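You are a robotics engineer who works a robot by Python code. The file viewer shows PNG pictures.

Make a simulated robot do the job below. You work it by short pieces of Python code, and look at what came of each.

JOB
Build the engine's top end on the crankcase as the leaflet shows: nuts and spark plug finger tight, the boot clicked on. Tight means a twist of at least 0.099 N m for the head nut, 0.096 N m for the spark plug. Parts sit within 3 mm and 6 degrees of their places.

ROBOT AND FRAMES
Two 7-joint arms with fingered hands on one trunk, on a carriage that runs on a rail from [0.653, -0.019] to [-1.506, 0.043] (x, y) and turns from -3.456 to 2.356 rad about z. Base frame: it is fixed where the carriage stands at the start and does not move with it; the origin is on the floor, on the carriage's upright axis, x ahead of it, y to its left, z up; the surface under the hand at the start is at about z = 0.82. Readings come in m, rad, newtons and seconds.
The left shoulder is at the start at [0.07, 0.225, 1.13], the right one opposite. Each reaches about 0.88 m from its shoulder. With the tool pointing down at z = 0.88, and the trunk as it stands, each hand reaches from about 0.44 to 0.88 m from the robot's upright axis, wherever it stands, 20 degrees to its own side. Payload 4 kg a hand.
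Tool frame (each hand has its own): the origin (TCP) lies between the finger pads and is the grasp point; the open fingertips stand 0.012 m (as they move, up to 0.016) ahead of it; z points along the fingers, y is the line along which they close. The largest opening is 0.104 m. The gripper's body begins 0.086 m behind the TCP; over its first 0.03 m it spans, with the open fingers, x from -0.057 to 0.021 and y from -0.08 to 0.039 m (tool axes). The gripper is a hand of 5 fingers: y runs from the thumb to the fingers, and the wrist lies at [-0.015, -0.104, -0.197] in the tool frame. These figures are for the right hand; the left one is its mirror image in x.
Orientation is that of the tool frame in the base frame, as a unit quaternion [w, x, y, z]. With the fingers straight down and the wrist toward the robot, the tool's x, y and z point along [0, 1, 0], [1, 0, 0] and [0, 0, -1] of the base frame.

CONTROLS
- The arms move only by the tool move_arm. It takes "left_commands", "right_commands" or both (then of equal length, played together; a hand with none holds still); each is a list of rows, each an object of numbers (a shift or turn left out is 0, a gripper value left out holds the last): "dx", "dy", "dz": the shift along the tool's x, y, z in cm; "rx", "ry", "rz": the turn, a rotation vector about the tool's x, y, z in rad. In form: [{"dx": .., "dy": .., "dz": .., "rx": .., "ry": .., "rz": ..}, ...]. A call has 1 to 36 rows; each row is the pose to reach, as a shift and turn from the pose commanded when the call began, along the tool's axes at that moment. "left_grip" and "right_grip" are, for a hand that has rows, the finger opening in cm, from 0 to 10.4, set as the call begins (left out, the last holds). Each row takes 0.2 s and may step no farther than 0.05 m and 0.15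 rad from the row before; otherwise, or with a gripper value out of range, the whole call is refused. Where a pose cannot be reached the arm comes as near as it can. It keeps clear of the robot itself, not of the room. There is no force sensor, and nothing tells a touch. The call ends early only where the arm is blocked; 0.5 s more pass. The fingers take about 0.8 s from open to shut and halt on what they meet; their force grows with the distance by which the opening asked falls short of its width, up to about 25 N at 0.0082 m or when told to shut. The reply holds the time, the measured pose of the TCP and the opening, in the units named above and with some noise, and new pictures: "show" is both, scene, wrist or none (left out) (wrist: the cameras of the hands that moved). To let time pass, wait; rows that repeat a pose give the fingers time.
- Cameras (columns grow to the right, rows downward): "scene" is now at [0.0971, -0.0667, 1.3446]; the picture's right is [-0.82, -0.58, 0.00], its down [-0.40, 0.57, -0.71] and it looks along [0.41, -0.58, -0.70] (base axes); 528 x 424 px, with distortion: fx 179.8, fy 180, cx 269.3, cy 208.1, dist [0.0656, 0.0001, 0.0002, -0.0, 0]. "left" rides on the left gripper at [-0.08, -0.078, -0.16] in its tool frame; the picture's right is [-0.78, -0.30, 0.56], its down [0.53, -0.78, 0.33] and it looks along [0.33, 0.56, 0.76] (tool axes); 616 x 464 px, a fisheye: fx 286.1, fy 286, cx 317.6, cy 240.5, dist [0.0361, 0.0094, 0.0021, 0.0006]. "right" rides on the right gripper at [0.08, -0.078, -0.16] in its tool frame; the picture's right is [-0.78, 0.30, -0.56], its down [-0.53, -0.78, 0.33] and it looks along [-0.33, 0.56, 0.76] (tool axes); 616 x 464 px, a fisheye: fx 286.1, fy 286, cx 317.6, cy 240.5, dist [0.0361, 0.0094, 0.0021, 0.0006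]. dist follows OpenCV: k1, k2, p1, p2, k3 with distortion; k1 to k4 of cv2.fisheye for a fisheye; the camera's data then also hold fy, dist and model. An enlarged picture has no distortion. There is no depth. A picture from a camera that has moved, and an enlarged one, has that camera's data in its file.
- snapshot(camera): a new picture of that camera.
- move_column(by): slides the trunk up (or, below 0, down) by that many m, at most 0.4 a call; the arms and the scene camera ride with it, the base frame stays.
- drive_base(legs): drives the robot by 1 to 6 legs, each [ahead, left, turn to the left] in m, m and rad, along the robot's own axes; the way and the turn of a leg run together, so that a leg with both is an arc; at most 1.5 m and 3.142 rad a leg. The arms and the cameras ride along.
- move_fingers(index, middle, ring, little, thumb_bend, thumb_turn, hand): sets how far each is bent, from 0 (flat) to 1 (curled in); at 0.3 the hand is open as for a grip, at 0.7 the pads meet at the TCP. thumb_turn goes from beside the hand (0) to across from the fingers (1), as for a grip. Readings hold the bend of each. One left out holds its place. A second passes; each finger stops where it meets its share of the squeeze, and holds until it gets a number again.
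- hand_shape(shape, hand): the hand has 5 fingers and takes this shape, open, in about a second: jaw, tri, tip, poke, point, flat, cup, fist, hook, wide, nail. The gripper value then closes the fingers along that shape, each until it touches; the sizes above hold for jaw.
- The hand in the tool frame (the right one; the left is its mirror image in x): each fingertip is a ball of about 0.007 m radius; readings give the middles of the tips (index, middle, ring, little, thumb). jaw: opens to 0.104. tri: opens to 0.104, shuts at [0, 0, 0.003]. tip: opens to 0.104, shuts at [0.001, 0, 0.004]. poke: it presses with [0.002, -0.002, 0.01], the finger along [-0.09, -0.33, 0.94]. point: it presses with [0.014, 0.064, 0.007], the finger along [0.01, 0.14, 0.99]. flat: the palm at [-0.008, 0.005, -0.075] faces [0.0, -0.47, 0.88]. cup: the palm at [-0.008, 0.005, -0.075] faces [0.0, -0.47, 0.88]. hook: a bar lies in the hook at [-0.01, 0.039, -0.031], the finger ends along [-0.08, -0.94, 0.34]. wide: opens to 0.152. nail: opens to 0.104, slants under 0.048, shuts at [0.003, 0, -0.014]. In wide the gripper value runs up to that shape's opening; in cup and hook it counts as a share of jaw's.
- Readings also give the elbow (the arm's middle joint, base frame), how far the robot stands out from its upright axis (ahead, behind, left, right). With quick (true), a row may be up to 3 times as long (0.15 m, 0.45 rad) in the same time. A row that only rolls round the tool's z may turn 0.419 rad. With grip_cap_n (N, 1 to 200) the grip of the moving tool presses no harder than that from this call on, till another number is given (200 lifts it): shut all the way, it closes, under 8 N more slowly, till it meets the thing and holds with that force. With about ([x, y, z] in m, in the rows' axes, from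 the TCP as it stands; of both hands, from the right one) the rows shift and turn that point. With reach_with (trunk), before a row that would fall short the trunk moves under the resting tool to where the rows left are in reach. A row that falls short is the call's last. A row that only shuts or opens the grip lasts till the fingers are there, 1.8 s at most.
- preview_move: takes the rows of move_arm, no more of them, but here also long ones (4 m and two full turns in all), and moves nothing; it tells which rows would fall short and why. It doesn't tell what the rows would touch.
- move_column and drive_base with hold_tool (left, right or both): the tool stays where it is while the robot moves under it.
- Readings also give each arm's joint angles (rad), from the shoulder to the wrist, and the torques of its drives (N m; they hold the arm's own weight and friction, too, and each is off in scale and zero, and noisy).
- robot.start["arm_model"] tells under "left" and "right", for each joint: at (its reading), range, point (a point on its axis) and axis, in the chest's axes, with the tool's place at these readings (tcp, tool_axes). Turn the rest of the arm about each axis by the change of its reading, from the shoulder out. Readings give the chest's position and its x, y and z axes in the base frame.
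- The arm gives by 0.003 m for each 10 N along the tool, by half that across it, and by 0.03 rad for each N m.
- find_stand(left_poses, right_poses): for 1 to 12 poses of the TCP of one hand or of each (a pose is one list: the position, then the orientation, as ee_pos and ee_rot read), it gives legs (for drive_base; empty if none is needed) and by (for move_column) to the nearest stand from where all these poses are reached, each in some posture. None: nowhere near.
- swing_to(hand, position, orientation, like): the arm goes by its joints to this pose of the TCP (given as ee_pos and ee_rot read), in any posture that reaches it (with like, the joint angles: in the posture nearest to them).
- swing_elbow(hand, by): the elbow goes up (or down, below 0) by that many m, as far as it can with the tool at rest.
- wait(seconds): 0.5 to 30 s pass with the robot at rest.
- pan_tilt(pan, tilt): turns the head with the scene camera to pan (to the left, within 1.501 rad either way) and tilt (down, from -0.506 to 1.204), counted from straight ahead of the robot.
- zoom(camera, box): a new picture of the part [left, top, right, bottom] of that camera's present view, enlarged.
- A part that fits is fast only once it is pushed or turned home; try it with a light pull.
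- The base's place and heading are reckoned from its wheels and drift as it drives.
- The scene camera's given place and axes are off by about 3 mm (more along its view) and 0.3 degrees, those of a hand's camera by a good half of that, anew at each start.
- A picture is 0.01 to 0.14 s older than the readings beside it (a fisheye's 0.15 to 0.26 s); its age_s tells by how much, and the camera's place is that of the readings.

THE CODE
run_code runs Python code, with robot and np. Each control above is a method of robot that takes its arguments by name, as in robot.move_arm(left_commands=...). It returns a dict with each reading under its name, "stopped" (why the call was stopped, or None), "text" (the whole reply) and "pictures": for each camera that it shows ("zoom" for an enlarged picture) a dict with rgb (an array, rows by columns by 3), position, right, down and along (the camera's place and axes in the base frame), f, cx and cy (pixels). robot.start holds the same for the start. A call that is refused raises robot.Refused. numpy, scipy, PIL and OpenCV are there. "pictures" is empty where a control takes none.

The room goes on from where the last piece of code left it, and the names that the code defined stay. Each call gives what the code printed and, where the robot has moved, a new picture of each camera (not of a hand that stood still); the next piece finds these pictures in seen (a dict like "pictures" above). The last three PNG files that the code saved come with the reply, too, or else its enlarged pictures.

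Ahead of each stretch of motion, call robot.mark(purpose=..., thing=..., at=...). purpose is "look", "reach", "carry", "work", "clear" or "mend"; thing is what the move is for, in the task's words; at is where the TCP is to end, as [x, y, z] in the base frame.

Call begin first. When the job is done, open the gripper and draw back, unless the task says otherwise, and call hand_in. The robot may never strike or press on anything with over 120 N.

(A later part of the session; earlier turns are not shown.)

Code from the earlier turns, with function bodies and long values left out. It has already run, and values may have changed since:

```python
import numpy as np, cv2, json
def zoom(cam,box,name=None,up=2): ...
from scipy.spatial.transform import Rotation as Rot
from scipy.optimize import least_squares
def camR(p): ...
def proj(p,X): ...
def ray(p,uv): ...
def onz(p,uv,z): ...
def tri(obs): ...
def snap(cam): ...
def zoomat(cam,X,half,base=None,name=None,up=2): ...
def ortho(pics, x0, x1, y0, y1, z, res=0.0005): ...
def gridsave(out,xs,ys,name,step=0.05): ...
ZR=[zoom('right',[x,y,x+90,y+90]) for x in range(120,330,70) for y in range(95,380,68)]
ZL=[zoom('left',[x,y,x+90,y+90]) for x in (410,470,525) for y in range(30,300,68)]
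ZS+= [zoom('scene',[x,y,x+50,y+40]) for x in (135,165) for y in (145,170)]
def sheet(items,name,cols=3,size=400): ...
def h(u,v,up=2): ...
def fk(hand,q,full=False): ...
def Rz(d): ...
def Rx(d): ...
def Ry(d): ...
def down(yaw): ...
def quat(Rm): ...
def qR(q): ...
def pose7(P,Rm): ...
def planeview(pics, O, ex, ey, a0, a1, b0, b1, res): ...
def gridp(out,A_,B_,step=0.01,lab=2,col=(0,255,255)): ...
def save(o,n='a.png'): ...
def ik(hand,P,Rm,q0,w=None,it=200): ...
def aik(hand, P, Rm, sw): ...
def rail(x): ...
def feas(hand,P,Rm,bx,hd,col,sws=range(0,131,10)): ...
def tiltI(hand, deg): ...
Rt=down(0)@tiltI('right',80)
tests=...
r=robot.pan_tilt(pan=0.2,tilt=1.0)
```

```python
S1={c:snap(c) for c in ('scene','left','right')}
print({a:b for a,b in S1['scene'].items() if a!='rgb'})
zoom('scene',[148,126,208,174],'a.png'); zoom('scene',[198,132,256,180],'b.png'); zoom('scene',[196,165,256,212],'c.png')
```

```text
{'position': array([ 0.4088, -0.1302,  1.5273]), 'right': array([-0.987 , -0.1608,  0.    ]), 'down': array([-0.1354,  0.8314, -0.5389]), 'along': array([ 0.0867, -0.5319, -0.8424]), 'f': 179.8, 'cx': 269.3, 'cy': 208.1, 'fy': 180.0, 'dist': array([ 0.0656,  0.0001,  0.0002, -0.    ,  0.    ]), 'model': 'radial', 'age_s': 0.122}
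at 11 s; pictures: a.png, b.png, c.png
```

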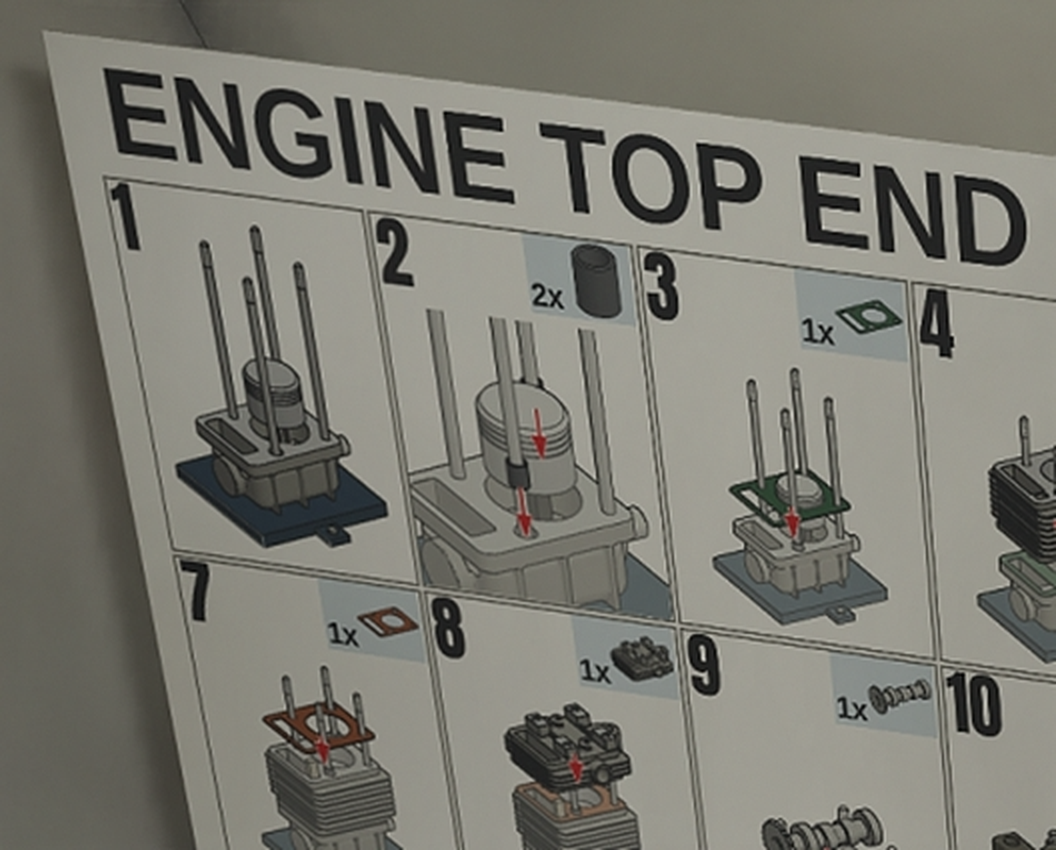

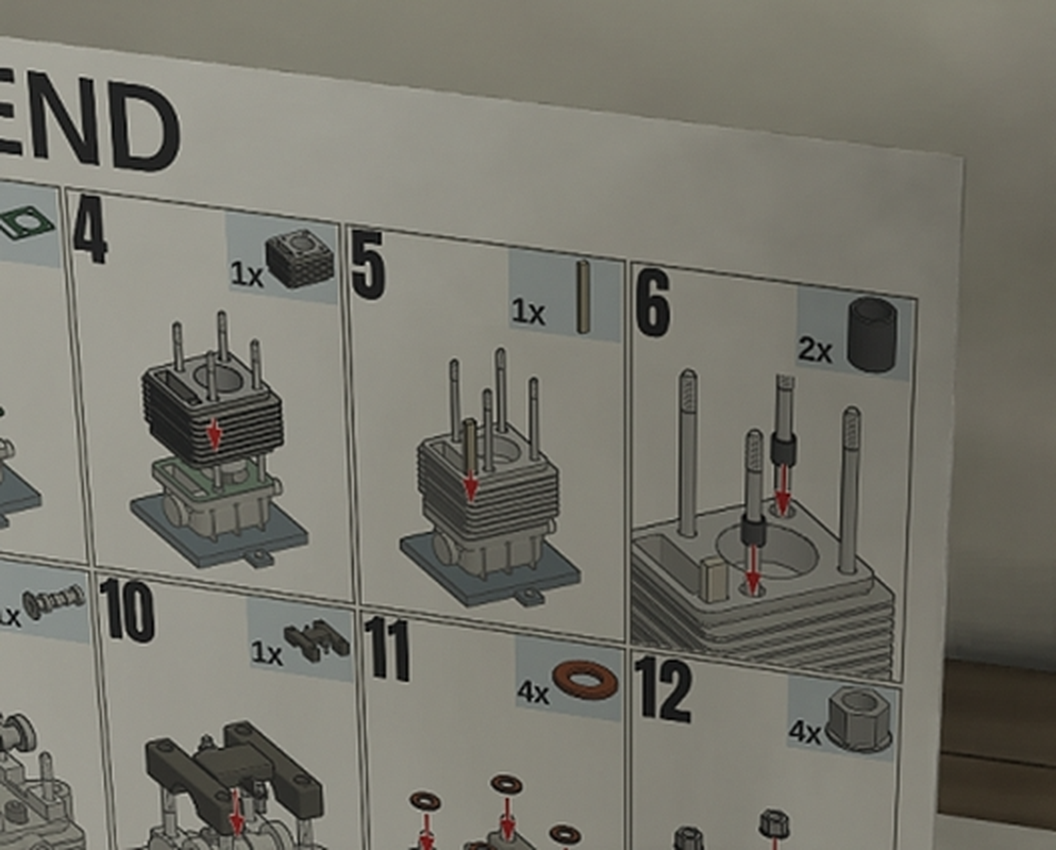

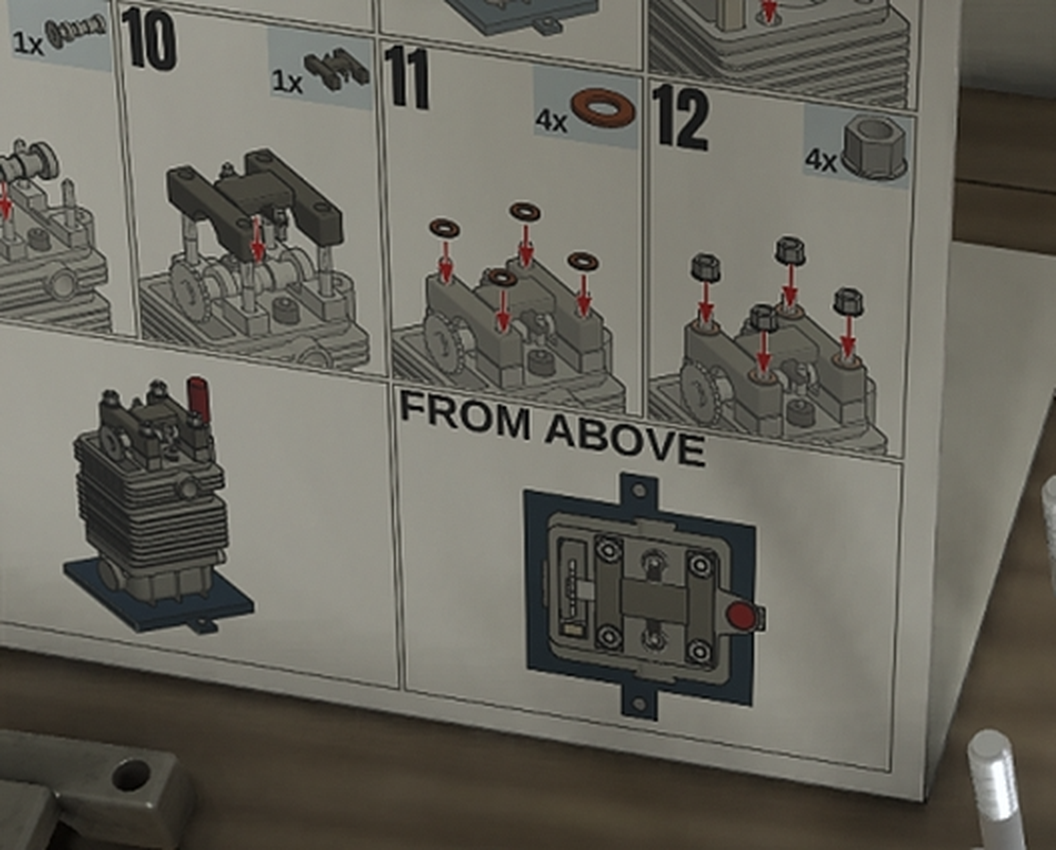

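```python
ZS1=[zoom('scene',[x,y,x+50,y+40]) for x in range(122,350,42) for y in range(178,255,32)]
ZL1=[zoom('left',[x,y,x+80,y+80]) for x in range(245,500,64) for y in (270,330,383)]
ZR1=[zoom('right',[x,y,x+70,y+70]) for x in range(0,170,52) for y in (100,155,210)]
for n,Z in (('a.png',ZS1),('b.png',ZL1),('c.png',ZR1)):
    o,xs,ys=ortho(Z,0.12,1.08,-0.72,-0.28,0.815,0.0006); gridsave(o,xs,ys,n)
```

```text
at 11 s; pictures: a.png, b.png, c.png
```

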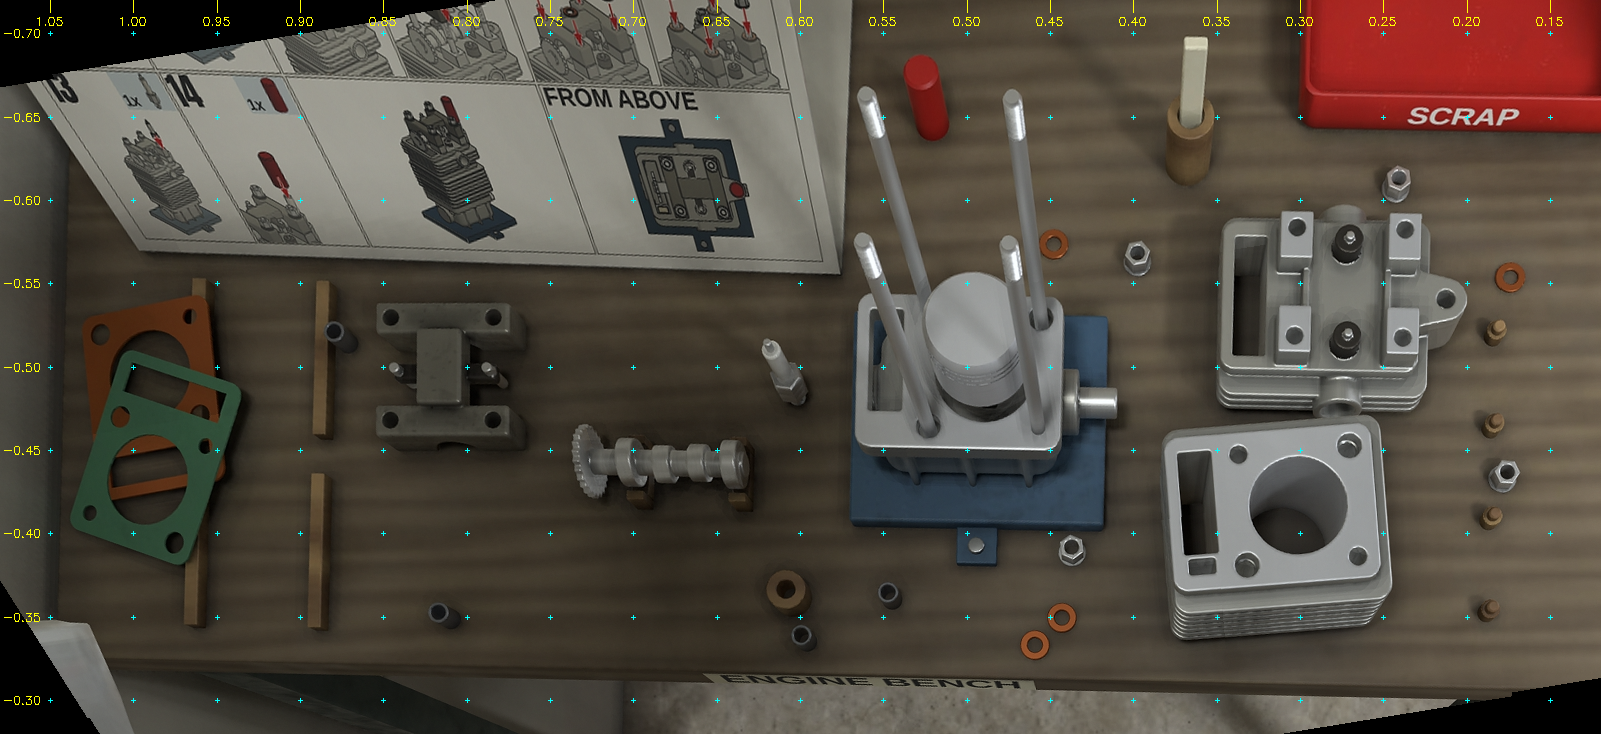

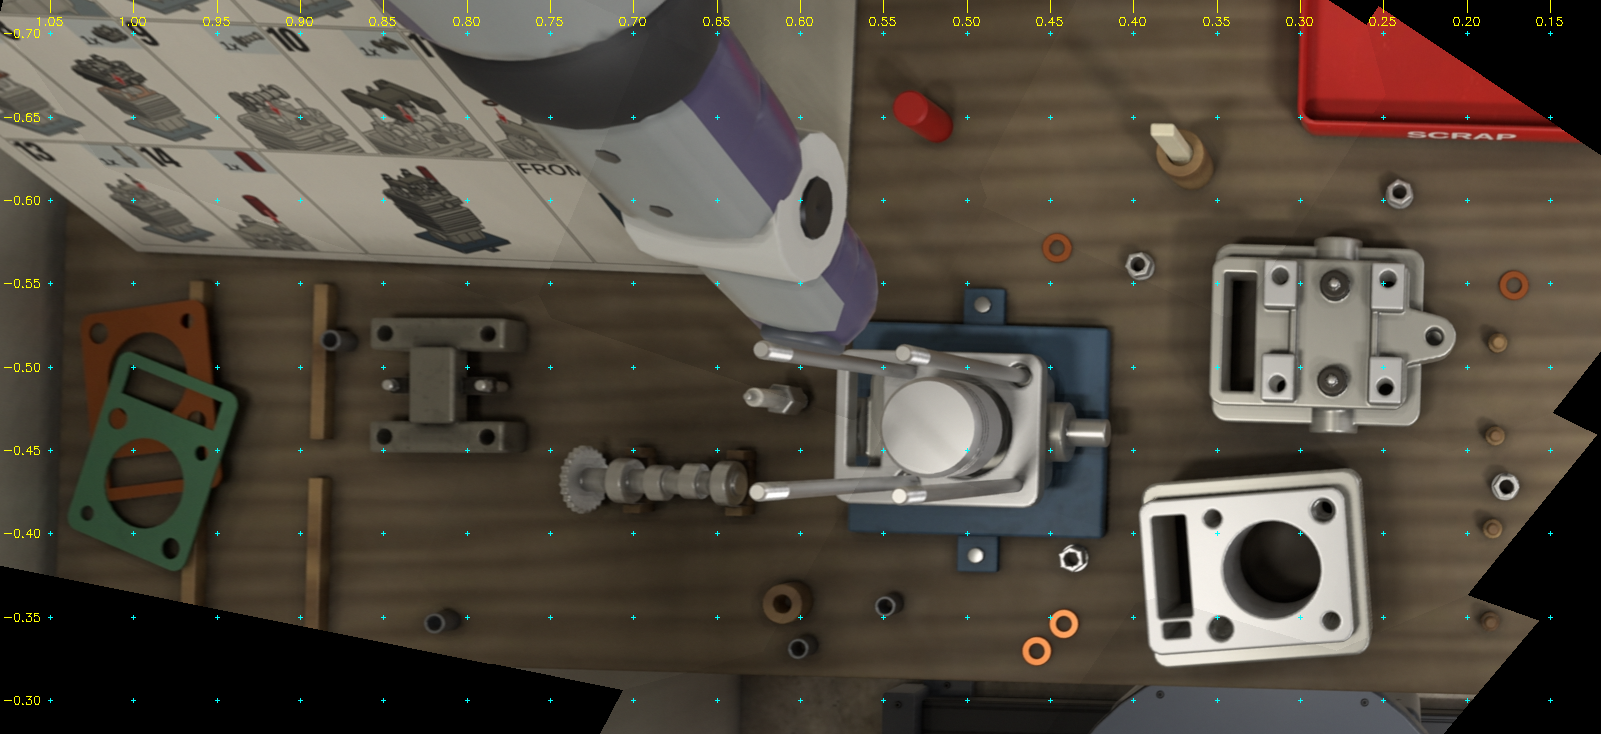

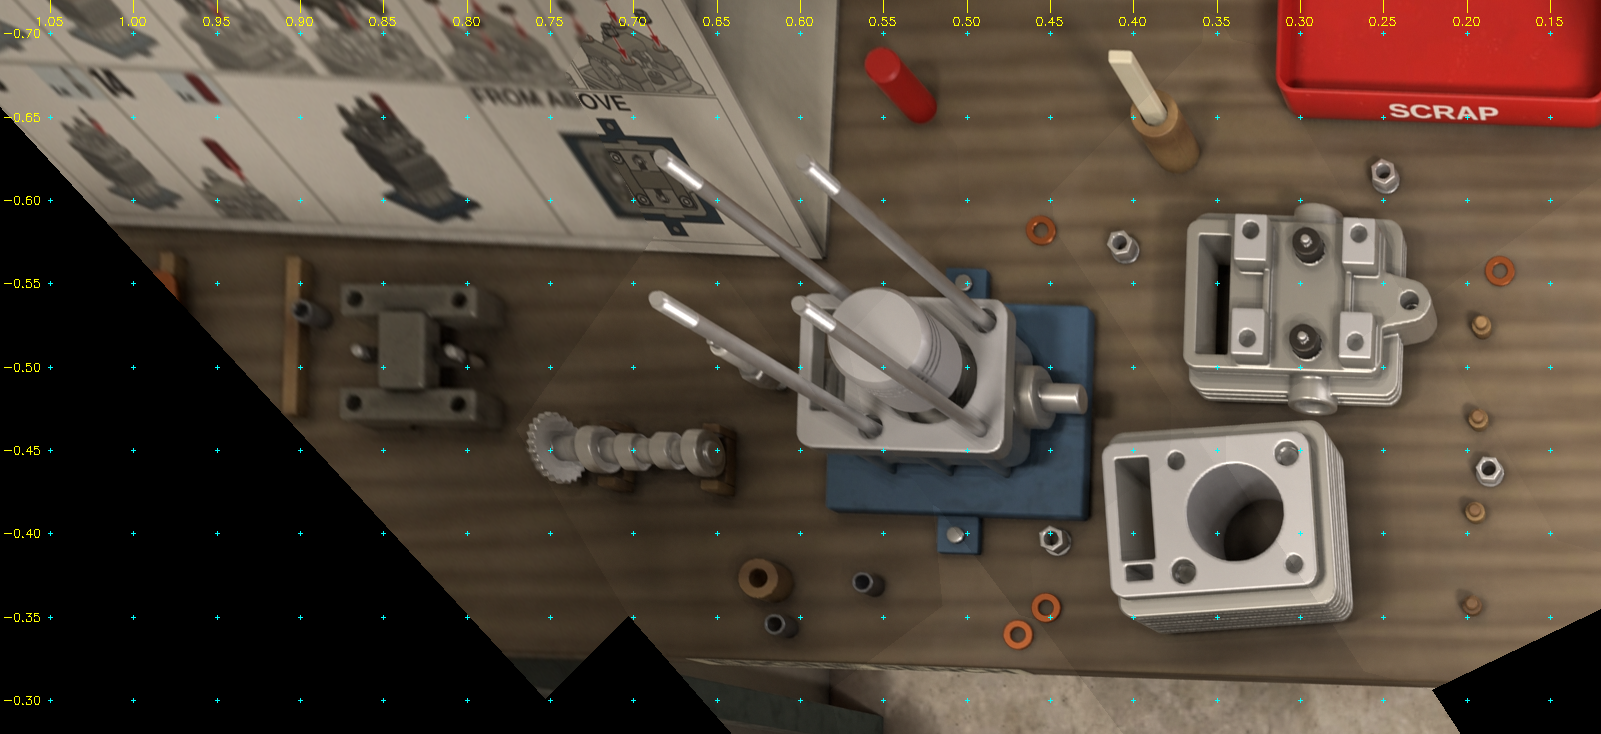

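```python
def m1(u,v): return np.array([1.08-u*0.0006,-0.72+v*0.0006,0.815])
def m0(u,v): return np.array([0.85-u*0.0007,-0.8+v*0.0007,0.82])
def m0b(u,v): return np.array([1.15-u*0.0005,-0.7+v*0.0005,0.82])
VIEWS={'s1':dict(cam='scene',stand=1,pics=ZS1),'l1':dict(cam='left',stand=1,pics=ZL1),'r1':dict(cam='right',stand=1,pics=ZR1),
       's0':dict(cam='scene',stand=0,pics=ZS),'l0':dict(cam='left',stand=0,pics=ZL),'r0':dict(cam='right',stand=0,pics=ZR)}
pk={ # name: radius mm, s1,l1,r1,s0,l0,r0
'W1':(8,(1034,645),(1036,651),(1018,634),(558,667),(551,660),(548,668)),
'W2':(8,(1061,617),(1063,623),(1045,607),(581,644),(574,636),(571,645)),
'W3':(8,(1053,244),(1057,248),(1041,230),(575,326),None,(568,324)),
'W4':(8,(1509,276),(1514,285),(1499,270),(962,353),None,(958,358)),
'scF':(4.5,(976,545),(975,555),(955,535),(502,579),(501,573),(494,583)),
'cyFL':(6.5,(1246,564),(1221,629),(1183,571),(675,572),None,(692,622)),
'cyBL':(4.7,(1238,454),(1212,518),(1176,460),(668,474),None,(685,524)),
'cyBR':(6.5,(1349,446),(1323,510),(1286,453),(765,466),None,(783,518)),
'cyFR':(4.7,(1357,555),(1331,620),(1294,563),(772,564),None,(789,615)),
'bore':(26,(1298,504),(1271,569),(1235,511),(720,519),None,(737,569)),
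'hdFL':(4.7,(1294,335),(1277,383),(1247,338),(735,379),None,(747,416)),
'hdBL':(4.7,(1297,227),(1280,276),(1250,230),(737,285),None,None),
'hdBR':(4.7,(1405,229),(1388,279),(1358,234),(831,286),None,None),
'hdFR':(4.7,(1402,337),(1385,387),(1355,342),(829,381),None,(841,419)),
'hdP':(5,(1446,298),(1434,336),(1409,300),(878,355),None,(886,383)),
'rkFR':(4.7,(493,421),(487,437),(458,404),(78,468),(82,460),(69,473)),
'rkBR':(4.7,(493,317),(488,333),(459,300),(78,379),(82,370),(69,384)),
'rkFL':(4.7,(390,420),(384,436),(355,403),None,None,None),
'rkBL':(4.7,(390,317),(385,333),(355,299),None,None,None),
'hold':(5,(786,589),(782,603),(758,577),(334,614),(337,609),(326,621)),
'D1':(4.4,(888,592),(885,606),(863,581),(423,620),(425,612),(415,625)),
'D2':(4.4,(801,635),(798,648),(775,624),(350,655),(350,649),(340,660)),
'D3':(4.4,(437,612),(434,622),None,(44,636),(37,627),(26,637)),
'D4':(4.4,(334,330),(330,340),(302,310),None,None,None),
'N1':(4,(1071,547),(1071,559),(1050,538),(583,580),(583,575),(577,588)),
'N2':(4,(1137,252),(1138,264),(1120,242),(637,328),None,(635,335)),
'N3':(4,(1398,178),(1399,192),(1383,171),(860,265),None,(861,274)),
'N4':(4,(1506,472),(1506,486),(1488,468),None,None,(951,527)),
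'sFL':(3,(862,240),(758,492),(657,298),(55,147),None,None),
'sBL':(3,(865,94),(762,349),(662,157),None,None,None),
'sBR':(3,(1012,96),(904,352),(803,161),None,None,(331,245)),
'sFR':(3,(1008,243),(900,495),(799,303),(195,148),None,(326,384)),
}
OBS=[]  # (view, name, point on ray as reported)
for n,v in pk.items():
    for vw,uv in zip(('s1','l1','r1','s0','l0','r0'),v[1:]):
        if uv: OBS.append([vw,n,(m1 if vw[1]=='1' else m0)(*uv)])
for n,vs in {'rkFL':((587,455),(590,443),(571,461)),'rkBL':((587,331),(590,317),(572,337)),'D4':((536,353),(524,335),(512,350))}.items():
    for vw,uv in zip(('s0','l0','r0'),vs): OBS.append([vw,n,m0b(*uv)])
GK={'gA':(6.5,(174,542),(170,548),(354,608),(331,593),(320,602)),'gB':(4.7,(90,513),(87,513),(267,578),(230,557),(225,564)),
'gC':(6.5,(119,416),(117,418),(299,461),(266,440),(261,449)),'gD':(4.7,(205,445),(202,453),(387,492),(369,474),(357,488)),
'oA':(6.5,(99,333),(98,332),(280,366),(243,341),(241,348)),'oB':(4.7,(189,316),(186,321),(372,340),(349,318),(342,329))}
for n,v in GK.items():
    for vw,uv in zip(('s1','l1','s0','l0','r0'),v[1:]): OBS.append([vw,n,(m1 if vw[1]=='1' else m0b)(*uv)])
RAD={n:v[0]/1000 for n,v in {**pk,**GK}.items()}
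def camdir(vw,X):
    p=VIEWS[vw]['pics'][0]; d=camR(p)@(X-p['position']); return d/np.linalg.norm(d)
OB=[(vw,n,camdir(vw,X),0.0012) for vw,n,X in OBS]
CAL={c:np.zeros(6) for c in('scene','left','right')}; DRIFT={0:np.zeros(3)}
def cpose(p,cam,stand=1,cal=None,drift=None):
    c=(cal or CAL)[cam]; Rw=camR(p).T; 
    U,_,Vt=np.linalg.svd(Rw); Rw=U@Vt
    o=np.array(p['position'])+Rw@c[:3]; Rw=Rw@Rot.from_rotvec(c[3:]).as_matrix()
    dr=(drift or DRIFT)
    if stand in dr:
        d=dr[stand]; Q=Rot.from_rotvec([0,0,d[2]]).as_matrix(); c0=np.array([.5,-.45,0]); o=Q@(o-c0)+c0+np.r_[d[:2],0]; Rw=Q@Rw
    return o,Rw
LM={}
def BA(OB,verbose=True):
    global CAL,DRIFT
    names=sorted({o[1] for o in OB}); cams=('scene','left','right'); stands=sorted(DRIFT)
    for n in names:
        if n not in LM:
            A=np.zeros((3,3)); b=np.zeros(3)
            for vw,nn,d,s in OB:
                if nn==n:
                    V=VIEWS[vw]; o,Rw=cpose(V['pics'][0],V['cam'],V['stand']); dd=Rw@d; M=np.eye(3)-np.outer(dd,dd); A+=M; b+=M@o
            LM[n]=np.linalg.lstsq(A,b,rcond=None)[0]
    x0=np.r_[np.concatenate([CAL[c] for c in cams]),np.concatenate([DRIFT[s] for s in stands]),np.concatenate([LM[n] for n in names])]
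    k=18+3*len(stands); vws=sorted({o[0] for o in OB})
    vi=np.array([vws.index(o[0]) for o in OB]); ni=np.array([names.index(o[1]) for o in OB]); D=np.array([o[2] for o in OB]); SG=np.array([o[3] for o in OB])
    pri=np.array([.003]*3+[.005]*3+([.0017]*3+[.003]*3)*2)
    def un(x): return {c:x[6*i:6*i+6] for i,c in enumerate(cams)},{s:x[18+3*i:21+3*i] for i,s in enumerate(stands)},x[k:].reshape(-1,3)
    def res(x,raw=False):
        cal,dr,X=un(x); ps=[cpose(VIEWS[v]['pics'][0],VIEWS[v]['cam'],VIEWS[v]['stand'],cal,dr) for v in vws]
        O=np.array([p[0] for p in ps])[vi]; RR=np.array([p[1] for p in ps])[vi]
        c=np.einsum('nji,nj->ni',RR,X[ni]-O); dist=np.linalg.norm(c,axis=1); e=c/dist[:,None]-D
        if raw: return np.linalg.norm(e,axis=1)*dist
        return np.r_[(e/SG[:,None]).ravel(),x[:18]/pri,x[18:k]/0.02]
    s=least_squares(res,x0,loss='soft_l1',f_scale=2.0,x_scale=0.001)
    CAL,DRIFT,X=un(s.x); LM.update(dict(zip(names,X))); e=res(s.x,True)*1000
    try: sd=np.sqrt(np.diag(np.linalg.inv(s.jac.T@s.jac)))
    except Exception: sd=np.zeros(len(s.x))
    if verbose:
        for i,c in enumerate(cams): print(c,CAL[c]*1000,'+-',np.round(sd[6*i:6*i+6]*1000,2))
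        print(DRIFT,'rms mm',np.sqrt(np.mean(e**2)),'worst',[(OB[i][0],OB[i][1],round(e[i],2)) for i in np.argsort(-e)[:6]])
    return e
e=BA(OB)
for n in RAD: print(n,LM[n])
```

```text
scene [ 0.2314 -0.5629 -4.0946  2.6397 -3.058   7.0158] +- [1.05 1.41 1.12 1.73 1.87 1.8 ]
left [-0.7477  0.3989  0.8224  0.9335 -4.9239  4.7158] +- [1.22 1.17 1.12 1.36 1.84 1.65]
right [ 0.2526  1.7392  0.243   0.6658 -0.0939 -7.267 ] +- [1.06 1.04 1.08 1.65 1.03 1.59]
{0: array([-0.0014,  0.001 , -0.0002])} rms mm 0.5126688649826152 worst [('s0', 'N1', np.float64(1.25)), ('r0', 'gD', np.float64(1.15)), ('r0', 'gC', np.float64(1.09)), ('s0', 'W4', np.float64(1.06)), ('l1', 'W4', np.float64(1.03)), ('r0', 'oA', np.float64(0.98))]
W1 [ 0.4634 -0.3329  0.8191]
W2 [ 0.4473 -0.3494  0.819 ]
W3 [ 0.4503 -0.5734  0.8201]
W4 [ 0.1774 -0.551   0.8211]
scF [ 0.4974 -0.3906  0.8263]
cyFL [ 0.3425 -0.3555  0.8892]
cyBL [ 0.3469 -0.4157  0.889 ]
cyBR [ 0.2868 -0.4197  0.8893]
cyFR [ 0.2827 -0.3602  0.889 ]
bore [ 0.3148 -0.3881  0.8891]
hdFL [ 0.3135 -0.4897  0.8709]
hdBL [ 0.3119 -0.549   0.8715]
hdBR [ 0.2518 -0.5472  0.872 ]
hdFR [ 0.2535 -0.4877  0.8714]
hdP [ 0.2257 -0.517   0.8575]
rkFR [ 0.7783 -0.4608  0.8393]
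rkBR [ 0.7778 -0.5211  0.8396]
rkFL [ 0.8384 -0.4613  0.8394]
rkBL [ 0.8377 -0.5213  0.84  ]
hold [ 0.6087 -0.363   0.8331]
D1 [ 0.5491 -0.3611  0.8309]
D2 [ 0.6006 -0.3365  0.8305]
D3 [ 0.816  -0.3517  0.8303]
D4 [ 0.8758 -0.5181  0.8321]
N1 [ 0.4405 -0.3884  0.8271]
N2 [ 0.4    -0.5619  0.8299]
N3 [ 0.2455 -0.6045  0.8297]
N4 [ 0.1826 -0.4309  0.8288]
sFL [ 0.5158 -0.4355  1.0424]
sBL [ 0.5139 -0.4954  1.0434]
sBR [ 0.4536 -0.4936  1.0437]
sFR [ 0.4557 -0.4335  1.0429]
gA [ 0.9757 -0.3954  0.8271]
gB [ 1.0319 -0.4158  0.8207]
gC [ 1.0116 -0.4728  0.8229]
gD [ 0.9539 -0.4515  0.8302]
oA [ 1.0265 -0.5243  0.8195]
oB [ 0.9661 -0.5301  0.8271]
at 11 s; pictures: none, as the robot has not moved
```

```python
from scipy.ndimage import map_coordinates, gaussian_filter
def cor(p,cam,stand=1):
    o,Rw=cpose(p,cam,stand); q=dict(p); q.update(position=o,right=Rw[:,0],down=Rw[:,1],along=Rw[:,2],raw=p,cam=cam); return q
def bestpic(pics,X):
    b=None
    for p in pics:
        u,v=proj(p,X); H,W=p['rgb'].shape[:2]; d=max(abs(u/W-.5),abs(v/H-.5))
        if b is None or d<b[0]: b=(d,p)
    return b[1] if b[0]<.49 else None
def samp(p,P,sig=0.7):
    key='_g%.1f'%sig; src=p.get('raw',p)
    if key not in src: src[key]=cv2.GaussianBlur(src['rgb'].astype(np.float32),(0,0),sig)
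    uv=proj(p,P).astype(np.float32); sh=uv.shape[:-1]; uv=uv.reshape(-1,2)
    return np.stack([map_coordinates(src[key][...,k],[uv[:,1],uv[:,0]],order=1,mode='nearest') for k in range(3)],-1).reshape(sh+(3,))
def basis(n):
    n=np.array(n,float); n/=np.linalg.norm(n); a=np.array([1.,0,0]) if abs(n[0])<.9 else np.array([0,1.,0]); a=a-n*(a@n); a/=np.linalg.norm(a); return a,np.cross(n,a)
def circfit(p,X,r,win=0.0012,rwin=0.0006,n=(0,0,1),arcs=None,na=72):
    a,b=basis(n); th=np.linspace(0,2*np.pi,na,endpoint=False)
    if arcs is not None: th=np.concatenate([np.radians(np.linspace(s,e,max(4,int((e-s)/360*na)))) for s,e in arcs])
    U=np.cos(th)[:,None]*a+np.sin(th)[:,None]*b
    px=np.linalg.norm(X-p['position'])/p['f']; dr=px/3
    rs=np.arange(r-win*1.5-rwin-3*px,r+win*1.5+rwin+3*px,dr)
    I=samp(p,X+rs[None,:,None]*U[:,None,:]); G=np.linalg.norm(np.gradient(I,axis=1),axis=-1)/(I.mean(-1)+40); G=np.sqrt(G)
    g=np.arange(-win,win+1e-9,max(px/2,win/10)); gr=np.arange(-rwin,rwin+1e-9,max(px/2,rwin/6+1e-9))
    DX,DY,DR=np.meshgrid(g,g,gr,indexing='ij'); rr=r+DR[...,None]+DX[...,None]*np.cos(th)+DY[...,None]*np.sin(th)
    idx=np.clip(np.round((rr-rs[0])/dr).astype(int),0,len(rs)-1); sc=G[np.arange(len(th)),idx].mean(-1)
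    i=np.unravel_index(sc.argmax(),sc.shape); x=np.array([DX[i],DY[i],r+DR[i]]); Am=np.c_[np.cos(th),np.sin(th),np.ones(len(th))]
    for it in range(3):
        pr=Am@x; Wn=np.exp(-((rs[None]-pr[:,None])/(2.0*px))**2/2); GG=G*Wn; j=np.clip(GG.argmax(1),1,len(rs)-2); k=np.arange(len(th))
        y0,y1,y2=GG[k,j-1],GG[k,j],GG[k,j+1]; off=np.clip(.5*(y0-y2)/np.minimum(y0-2*y1+y2,-1e-9),-1,1); ed=rs[j]+off*dr; w=y1/y1.max()
        for _ in range(5):
            e=ed-Am@x; ww=w/(1+(e/(0.6*px))**2); x=np.linalg.lstsq(Am*ww[:,None]**.5,ed*ww**.5,rcond=None)[0]
    return X+x[0]*a+x[1]*b,x[2],float(np.median(abs(e))/px)
def crop(p,X,half,size=200,circs=(),pts=(),n=(0,0,1)):
    # horizontal-plane view as the robot sees the bench: right=-x, down=+y
    o,A_,B_=planeview([p],X,[-1,0,0],[0,1,0],-half,half,-half,half,2*half/size); o=o[:size,:size].copy()
    for c,r in circs:
        th=np.linspace(0,2*np.pi,24,endpoint=False)
        for t in th:
            u=(-(c[0]+r*np.cos(t)-X[0])+half)/(2*half)*size; v=(c[1]+r*np.sin(t)-X[1]+half)/(2*half)*size; cv2.circle(o,(int(round(u)),int(round(v))),0,(0,255,0),1)
    return o
OB2=[]; tiles=[]; rads={}
for vw,n,d,s in OB:
    V=VIEWS[vw]; p=bestpic([cor(q,V['cam'],V['stand']) for q in V['pics']],LM[n])
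    if p is None or n[0] in 'go': continue
    r0={'s':0.0028,'N':0.0040,'D':0.0044}.get(n[0],RAD[n]) if n!='scF' else 0.0045
    c,r,q=circfit(p,LM[n],r0); rads.setdefault(n,[]).append(round(r*1000,2))
    t=crop(p,LM[n],max(r0*1.6,0.007),110,[(c,r)]); cv2.putText(t,vw+n,(1,10),0,.35,(255,255,0),1); tiles.append(t)
    dd=camR(p)@(c-p['position']); OB2.append((vw,n,dd/np.linalg.norm(dd),0.0004))
print(rads); sheet(tiles,'a.png',cols=14,size=110)
```

```text
{'W1': [np.float64(8.34), np.float64(8.57), np.float64(8.43), np.float64(8.52), np.float64(8.43), np.float64(8.47)], 'W2': [np.float64(8.33), np.float64(8.58), np.float64(8.43), np.float64(8.53), np.float64(8.41), np.float64(8.44)], 'W3': [np.float64(8.76), np.float64(8.31), np.float64(8.79), np.float64(8.78), np.float64(8.64)], 'W4': [np.float64(8.64), np.float64(8.28), np.float64(8.57), np.float64(8.64), np.float64(8.54)], 'scF': [np.float64(4.53), np.float64(4.43), np.float64(4.68), np.float64(4.7), np.float64(4.62), np.float64(4.57)], 'cyFL': [np.float64(6.58), np.float64(6.62), np.float64(6.51), np.float64(6.51), np.float64(6.54)], 'cyBL': [np.float64(4.76), np.float64(4.65), np.float64(4.71), np.float64(4.62), np.float64(4.75)], 'cyBR': [np.float64(6.56), np.float64(6.49), np.float64(6.52), np.float64(6.5), np.float64(6.56)], 'cyFR': [np.float64(4.78), np.float64(4.67), np.float64(4.81), np.float64(4.7), np.float64(4.81)], 'bore': [np.float64(26.39), np.float64(26.24), np.float64(26.26), np.float64(26.49), np.float64(26.32)], 'hdFL': [np.float64(4.71), np.float64(4.55), np.float64(4.72), np.float64(4.62), np.float64(4.75)], 'hdBL': [np.float64(4.68), np.float64(4.64), np.float64(4.6), np.float64(4.53)], 'hdBR': [np.float64(4.7), np.float64(4.54), np.float64(4.64), np.float64(4.59)], 'hdFR': [np.float64(4.71),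 np.float64(4.53), np.float64(4.73), np.float64(4.67), np.float64(4.8)], 'hdP': [np.float64(5.15), np.float64(5.09), np.float64(5.15), np.float64(5.08), np.float64(5.13)], 'rkFR': [np.float64(4.69), np.float64(4.37), np.float64(3.75), np.float64(4.59), np.float64(4.44), np.float64(4.45)], 'rkBR': [np.float64(4.62), np.float64(4.3), np.float64(3.48), np.float64(4.45), np.float64(4.29), np.float64(4.36)], 'rkFL': [np.float64(4.67), np.float64(4.41), np.float64(3.99), np.float64(4.58), np.float64(4.46), np.float64(4.39)], 'rkBL': [np.float64(4.62), np.float64(4.36), np.float64(3.87), np.float64(4.53), np.float64(4.36), np.float64(4.41)], 'hold': [np.float64(5.53), np.float64(5.37), np.float64(5.33), np.float64(5.33), np.float64(5.37), np.float64(5.24)], 'D1': [np.float64(4.38), np.float64(4.13), np.float64(4.07), np.float64(4.05), np.float64(4.16), np.float64(4.15)], 'D2': [np.float64(4.31), np.float64(4.09), np.float64(4.06), np.float64(4.1), np.float64(4.22), np.float64(4.06)], 'D3': [np.float64(4.28), np.float64(4.09), np.float64(4.06), np.float64(4.1), np.float64(3.98)], 'D4': [np.float64(4.16), np.float64(3.85), np.float64(3.24), np.float64(4.07), np.float64(3.88), np.float64(4.03)], 'N1': [np.float64(4.24), np.float64(4.08), np.float64(4.13), np.float64(4.19), np.float64(4.16), np.float64(4.18)], 'N2': [np.float64(4.1), np.float64(4.05), np.float64(4.05), np.float64(4.06), np.float64(4.07)], 'N3': [np.float64(4.12), np.float64(3.93), np.float64(4.06), np.float64(4.09), np.float64(4.04)], 'N4': [np.float64(4.16), np.float64(3.93), np.float64(4.04), np.float64(4.07)], 'sFL': [np.float64(3.19), np.float64(3.24), np.float64(3.76), np.float64(3.04)], 'sBL': [np.float64(3.63), np.float64(3.1), np.float64(3.92)], 'sBR': [np.float64(3.59), np.float64(3.1), np.float64(3.17), np.float64(3.43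)], 'sFR': [np.float64(2.99), np.float64(3.07), np.float64(3.63), np.float64(3.17), np.float64(3.38)]}
at 11 s; pictures: a.png
```

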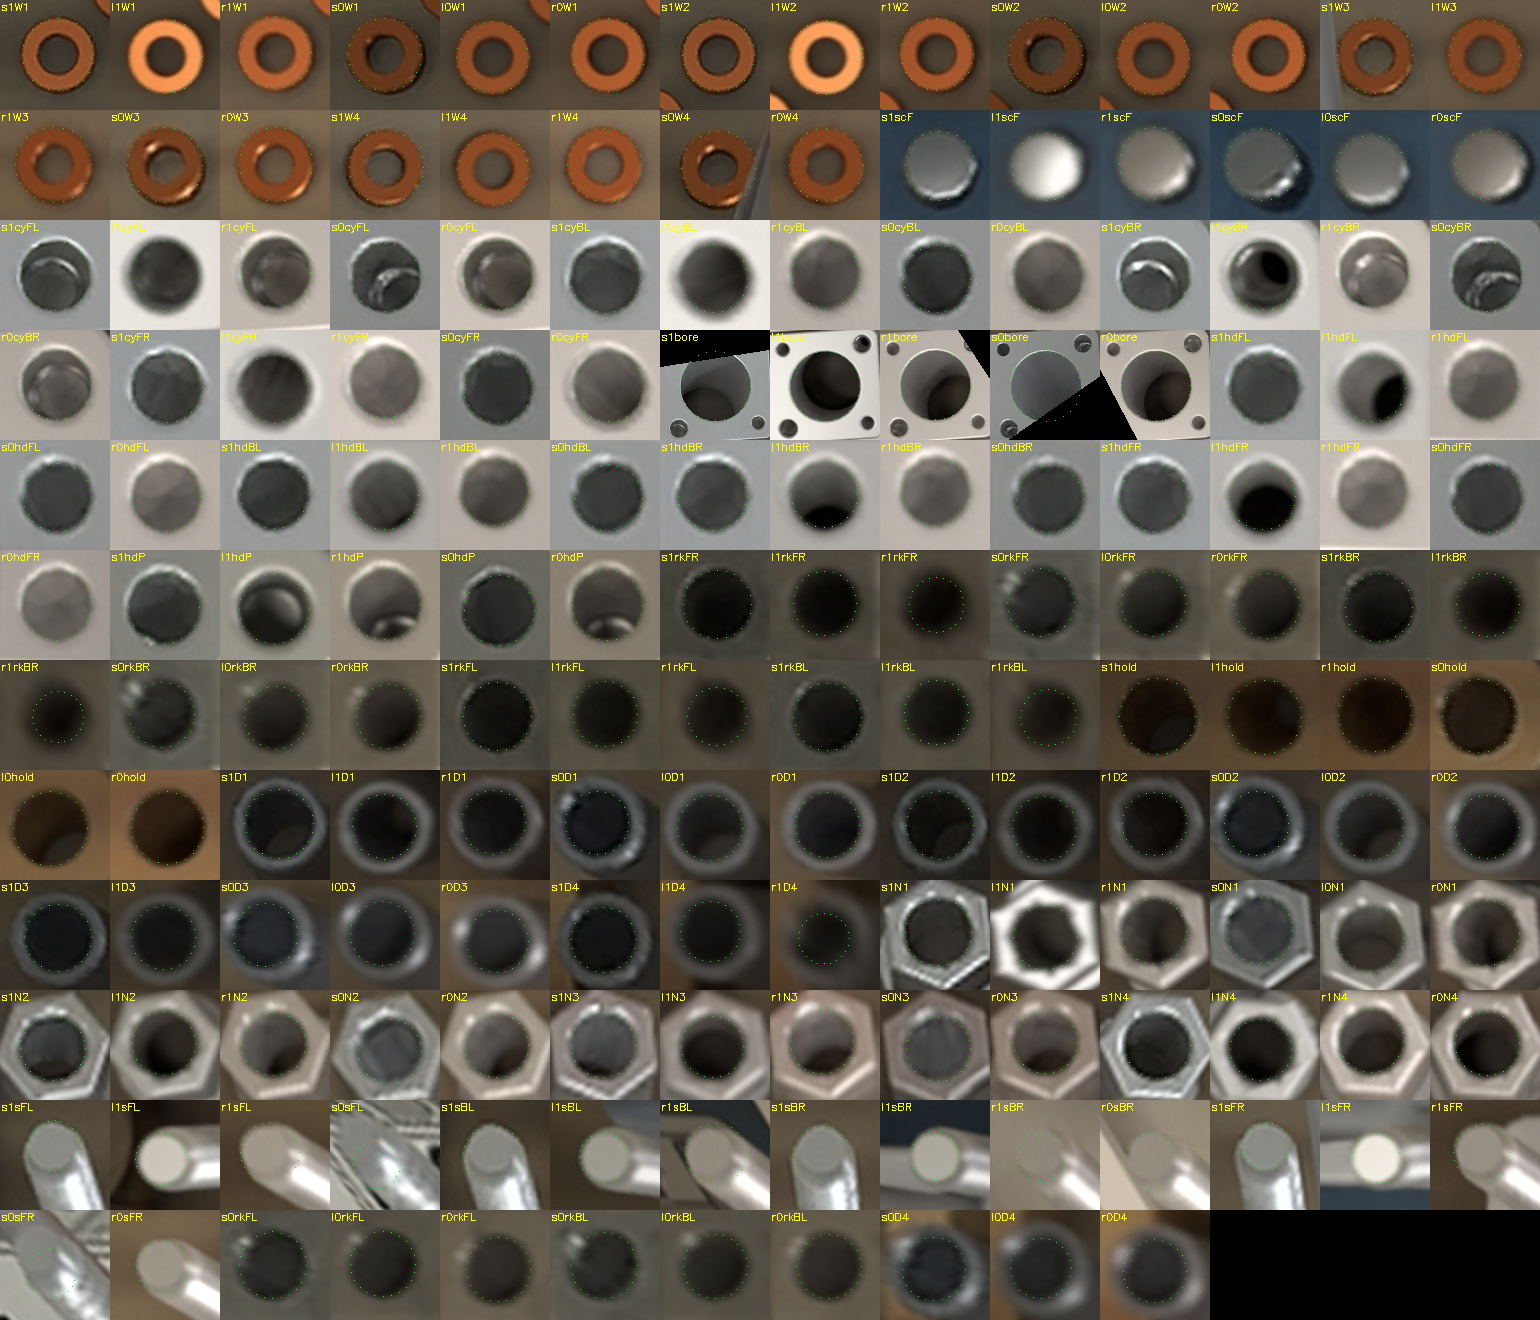

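```python
bad={('s0','sFL'),('s0','sFR'),('r1','sFL'),('r1','sBL'),('r1','sFR'),('s1','sBL'),('s1','sBR'),('r0','sFR')}
old={(o[0],o[1]):o for o in OB}
OBF=[old[(o[0],o[1])] if (o[0],o[1]) in bad else (o if o[1][0]!='W' else o[:3]+(0.0007,)) for o in OB2]+[o for o in OB if o[1][0] in 'go']
e=BA(OBF)
for n in RAD: print(n,LM[n])
def look(cam,X,half,name=None,up=2):
    # enlarged picture centred on X spanning +-half metres; pose corrected
    b=snap(cam); bc=cor(b,cam); u,v=proj(bc,X); H,W=b['rgb'].shape[:2]
    d=np.array(X)-bc['position']; D=np.linalg.norm(d); a,bb=basis(d)
    uv=proj(bc,np.array([X+half*(a*np.cos(t)+bb*np.sin(t)) for t in np.linspace(0,6.28,16)]))
    box=[max(0,uv[:,0].min()),max(0,uv[:,1].min()),min(W,uv[:,0].max()),min(H,uv[:,1].max())]
    return cor(zoom(cam,box,name,up),cam)
def side(p,X,hw,z0,z1,res):
    # vertical plane through X facing the camera; columns to the camera's right, rows downward
    d=np.array(X)-p['position']; d[2]=0; d/=np.linalg.norm(d); ex=np.array([d[1],-d[0],0])
    o,A_,B_=planeview([p],X,ex,[0,0,-1],-hw,hw,-z1,-z0,res); return o,A_,B_,ex
ts=[]
for vw,n in(('s0','D1'),('r1','D1'),('s0','D3'),('s0','D4'),('s0','N2'),('s0','N1'),('s1','sFL'),('r1','sFR')):
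    V=VIEWS[vw]; p=bestpic([cor(q,V['cam'],V['stand']) for q in V['pics']],LM[n])
    o,A_,B_,ex=side(p,LM[n],0.014,-0.026,0.01,0.00008); ts.append(gridp(o,A_,B_,0.002,2))
sheet(ts,'a.png',cols=4,size=350)
```

```text
scene [-0.3018  0.1489 -3.9771  3.3752 -5.3544  3.4696] +- [0.63 1.04 0.94 1.   1.38 1.48]
left [-0.8649  2.4107  0.7266  0.1582 -8.2362  1.4887] +- [1.06 0.93 0.97 1.11 1.24 1.41]
right [ -0.5063   0.1452   0.1653   2.2666  -1.2141 -10.5521] +- [0.81 0.78 0.97 1.27 0.74 1.33]
{0: array([-0.0006, -0.0006, -0.0001])} rms mm 0.45500135341705605 worst [('s0', 'sFL', np.float64(2.37)), ('s0', 'sFR', np.float64(1.56)), ('r0', 'gD', np.float64(1.22)), ('r0', 'gC', np.float64(1.2)), ('l0', 'gB', np.float64(1.19)), ('r0', 'oA', np.float64(1.09))]
W1 [ 0.4647 -0.3324  0.8194]
W2 [ 0.4484 -0.3487  0.8194]
W3 [ 0.4526 -0.5726  0.821 ]
W4 [ 0.1798 -0.5509  0.8219]
scF [ 0.4989 -0.3897  0.8268]
cyFL [ 0.3439 -0.3554  0.8895]
cyBL [ 0.3486 -0.4152  0.8894]
cyBR [ 0.2887 -0.4198  0.8895]
cyFR [ 0.2841 -0.36    0.8896]
bore [ 0.3163 -0.3876  0.8895]
hdFL [ 0.3157 -0.4893  0.8714]
hdBL [ 0.3142 -0.549   0.8718]
hdBR [ 0.2543 -0.5476  0.8718]
hdFR [ 0.2557 -0.4878  0.8717]
hdP [ 0.2279 -0.5171  0.8578]
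rkFR [ 0.7796 -0.4589  0.8401]
rkBR [ 0.7792 -0.5189  0.8402]
rkFL [ 0.8397 -0.4591  0.8401]
rkBL [ 0.8395 -0.5192  0.8402]
hold [ 0.61   -0.3615  0.8338]
D1 [ 0.5504 -0.3601  0.8319]
D2 [ 0.6016 -0.3351  0.8317]
D3 [ 0.8163 -0.3493  0.8318]
D4 [ 0.8785 -0.5158  0.8319]
N1 [ 0.442  -0.3879  0.8282]
N2 [ 0.4026 -0.5618  0.8293]
N3 [ 0.2482 -0.6047  0.8303]
N4 [ 0.1848 -0.431   0.8307]
sFL [ 0.5168 -0.4339  1.0448]
sBL [ 0.5154 -0.4937  1.0444]
sBR [ 0.4556 -0.492   1.0447]
sFR [ 0.4569 -0.4323  1.0447]
gA [ 0.9768 -0.3928  0.8276]
gB [ 1.0332 -0.413   0.8211]
gC [ 1.013  -0.47    0.8234]
gD [ 0.9552 -0.449   0.8308]
oA [ 1.0282 -0.5214  0.82  ]
oB [ 0.9677 -0.5275  0.8277]
at 11 s; pictures: a.png
```

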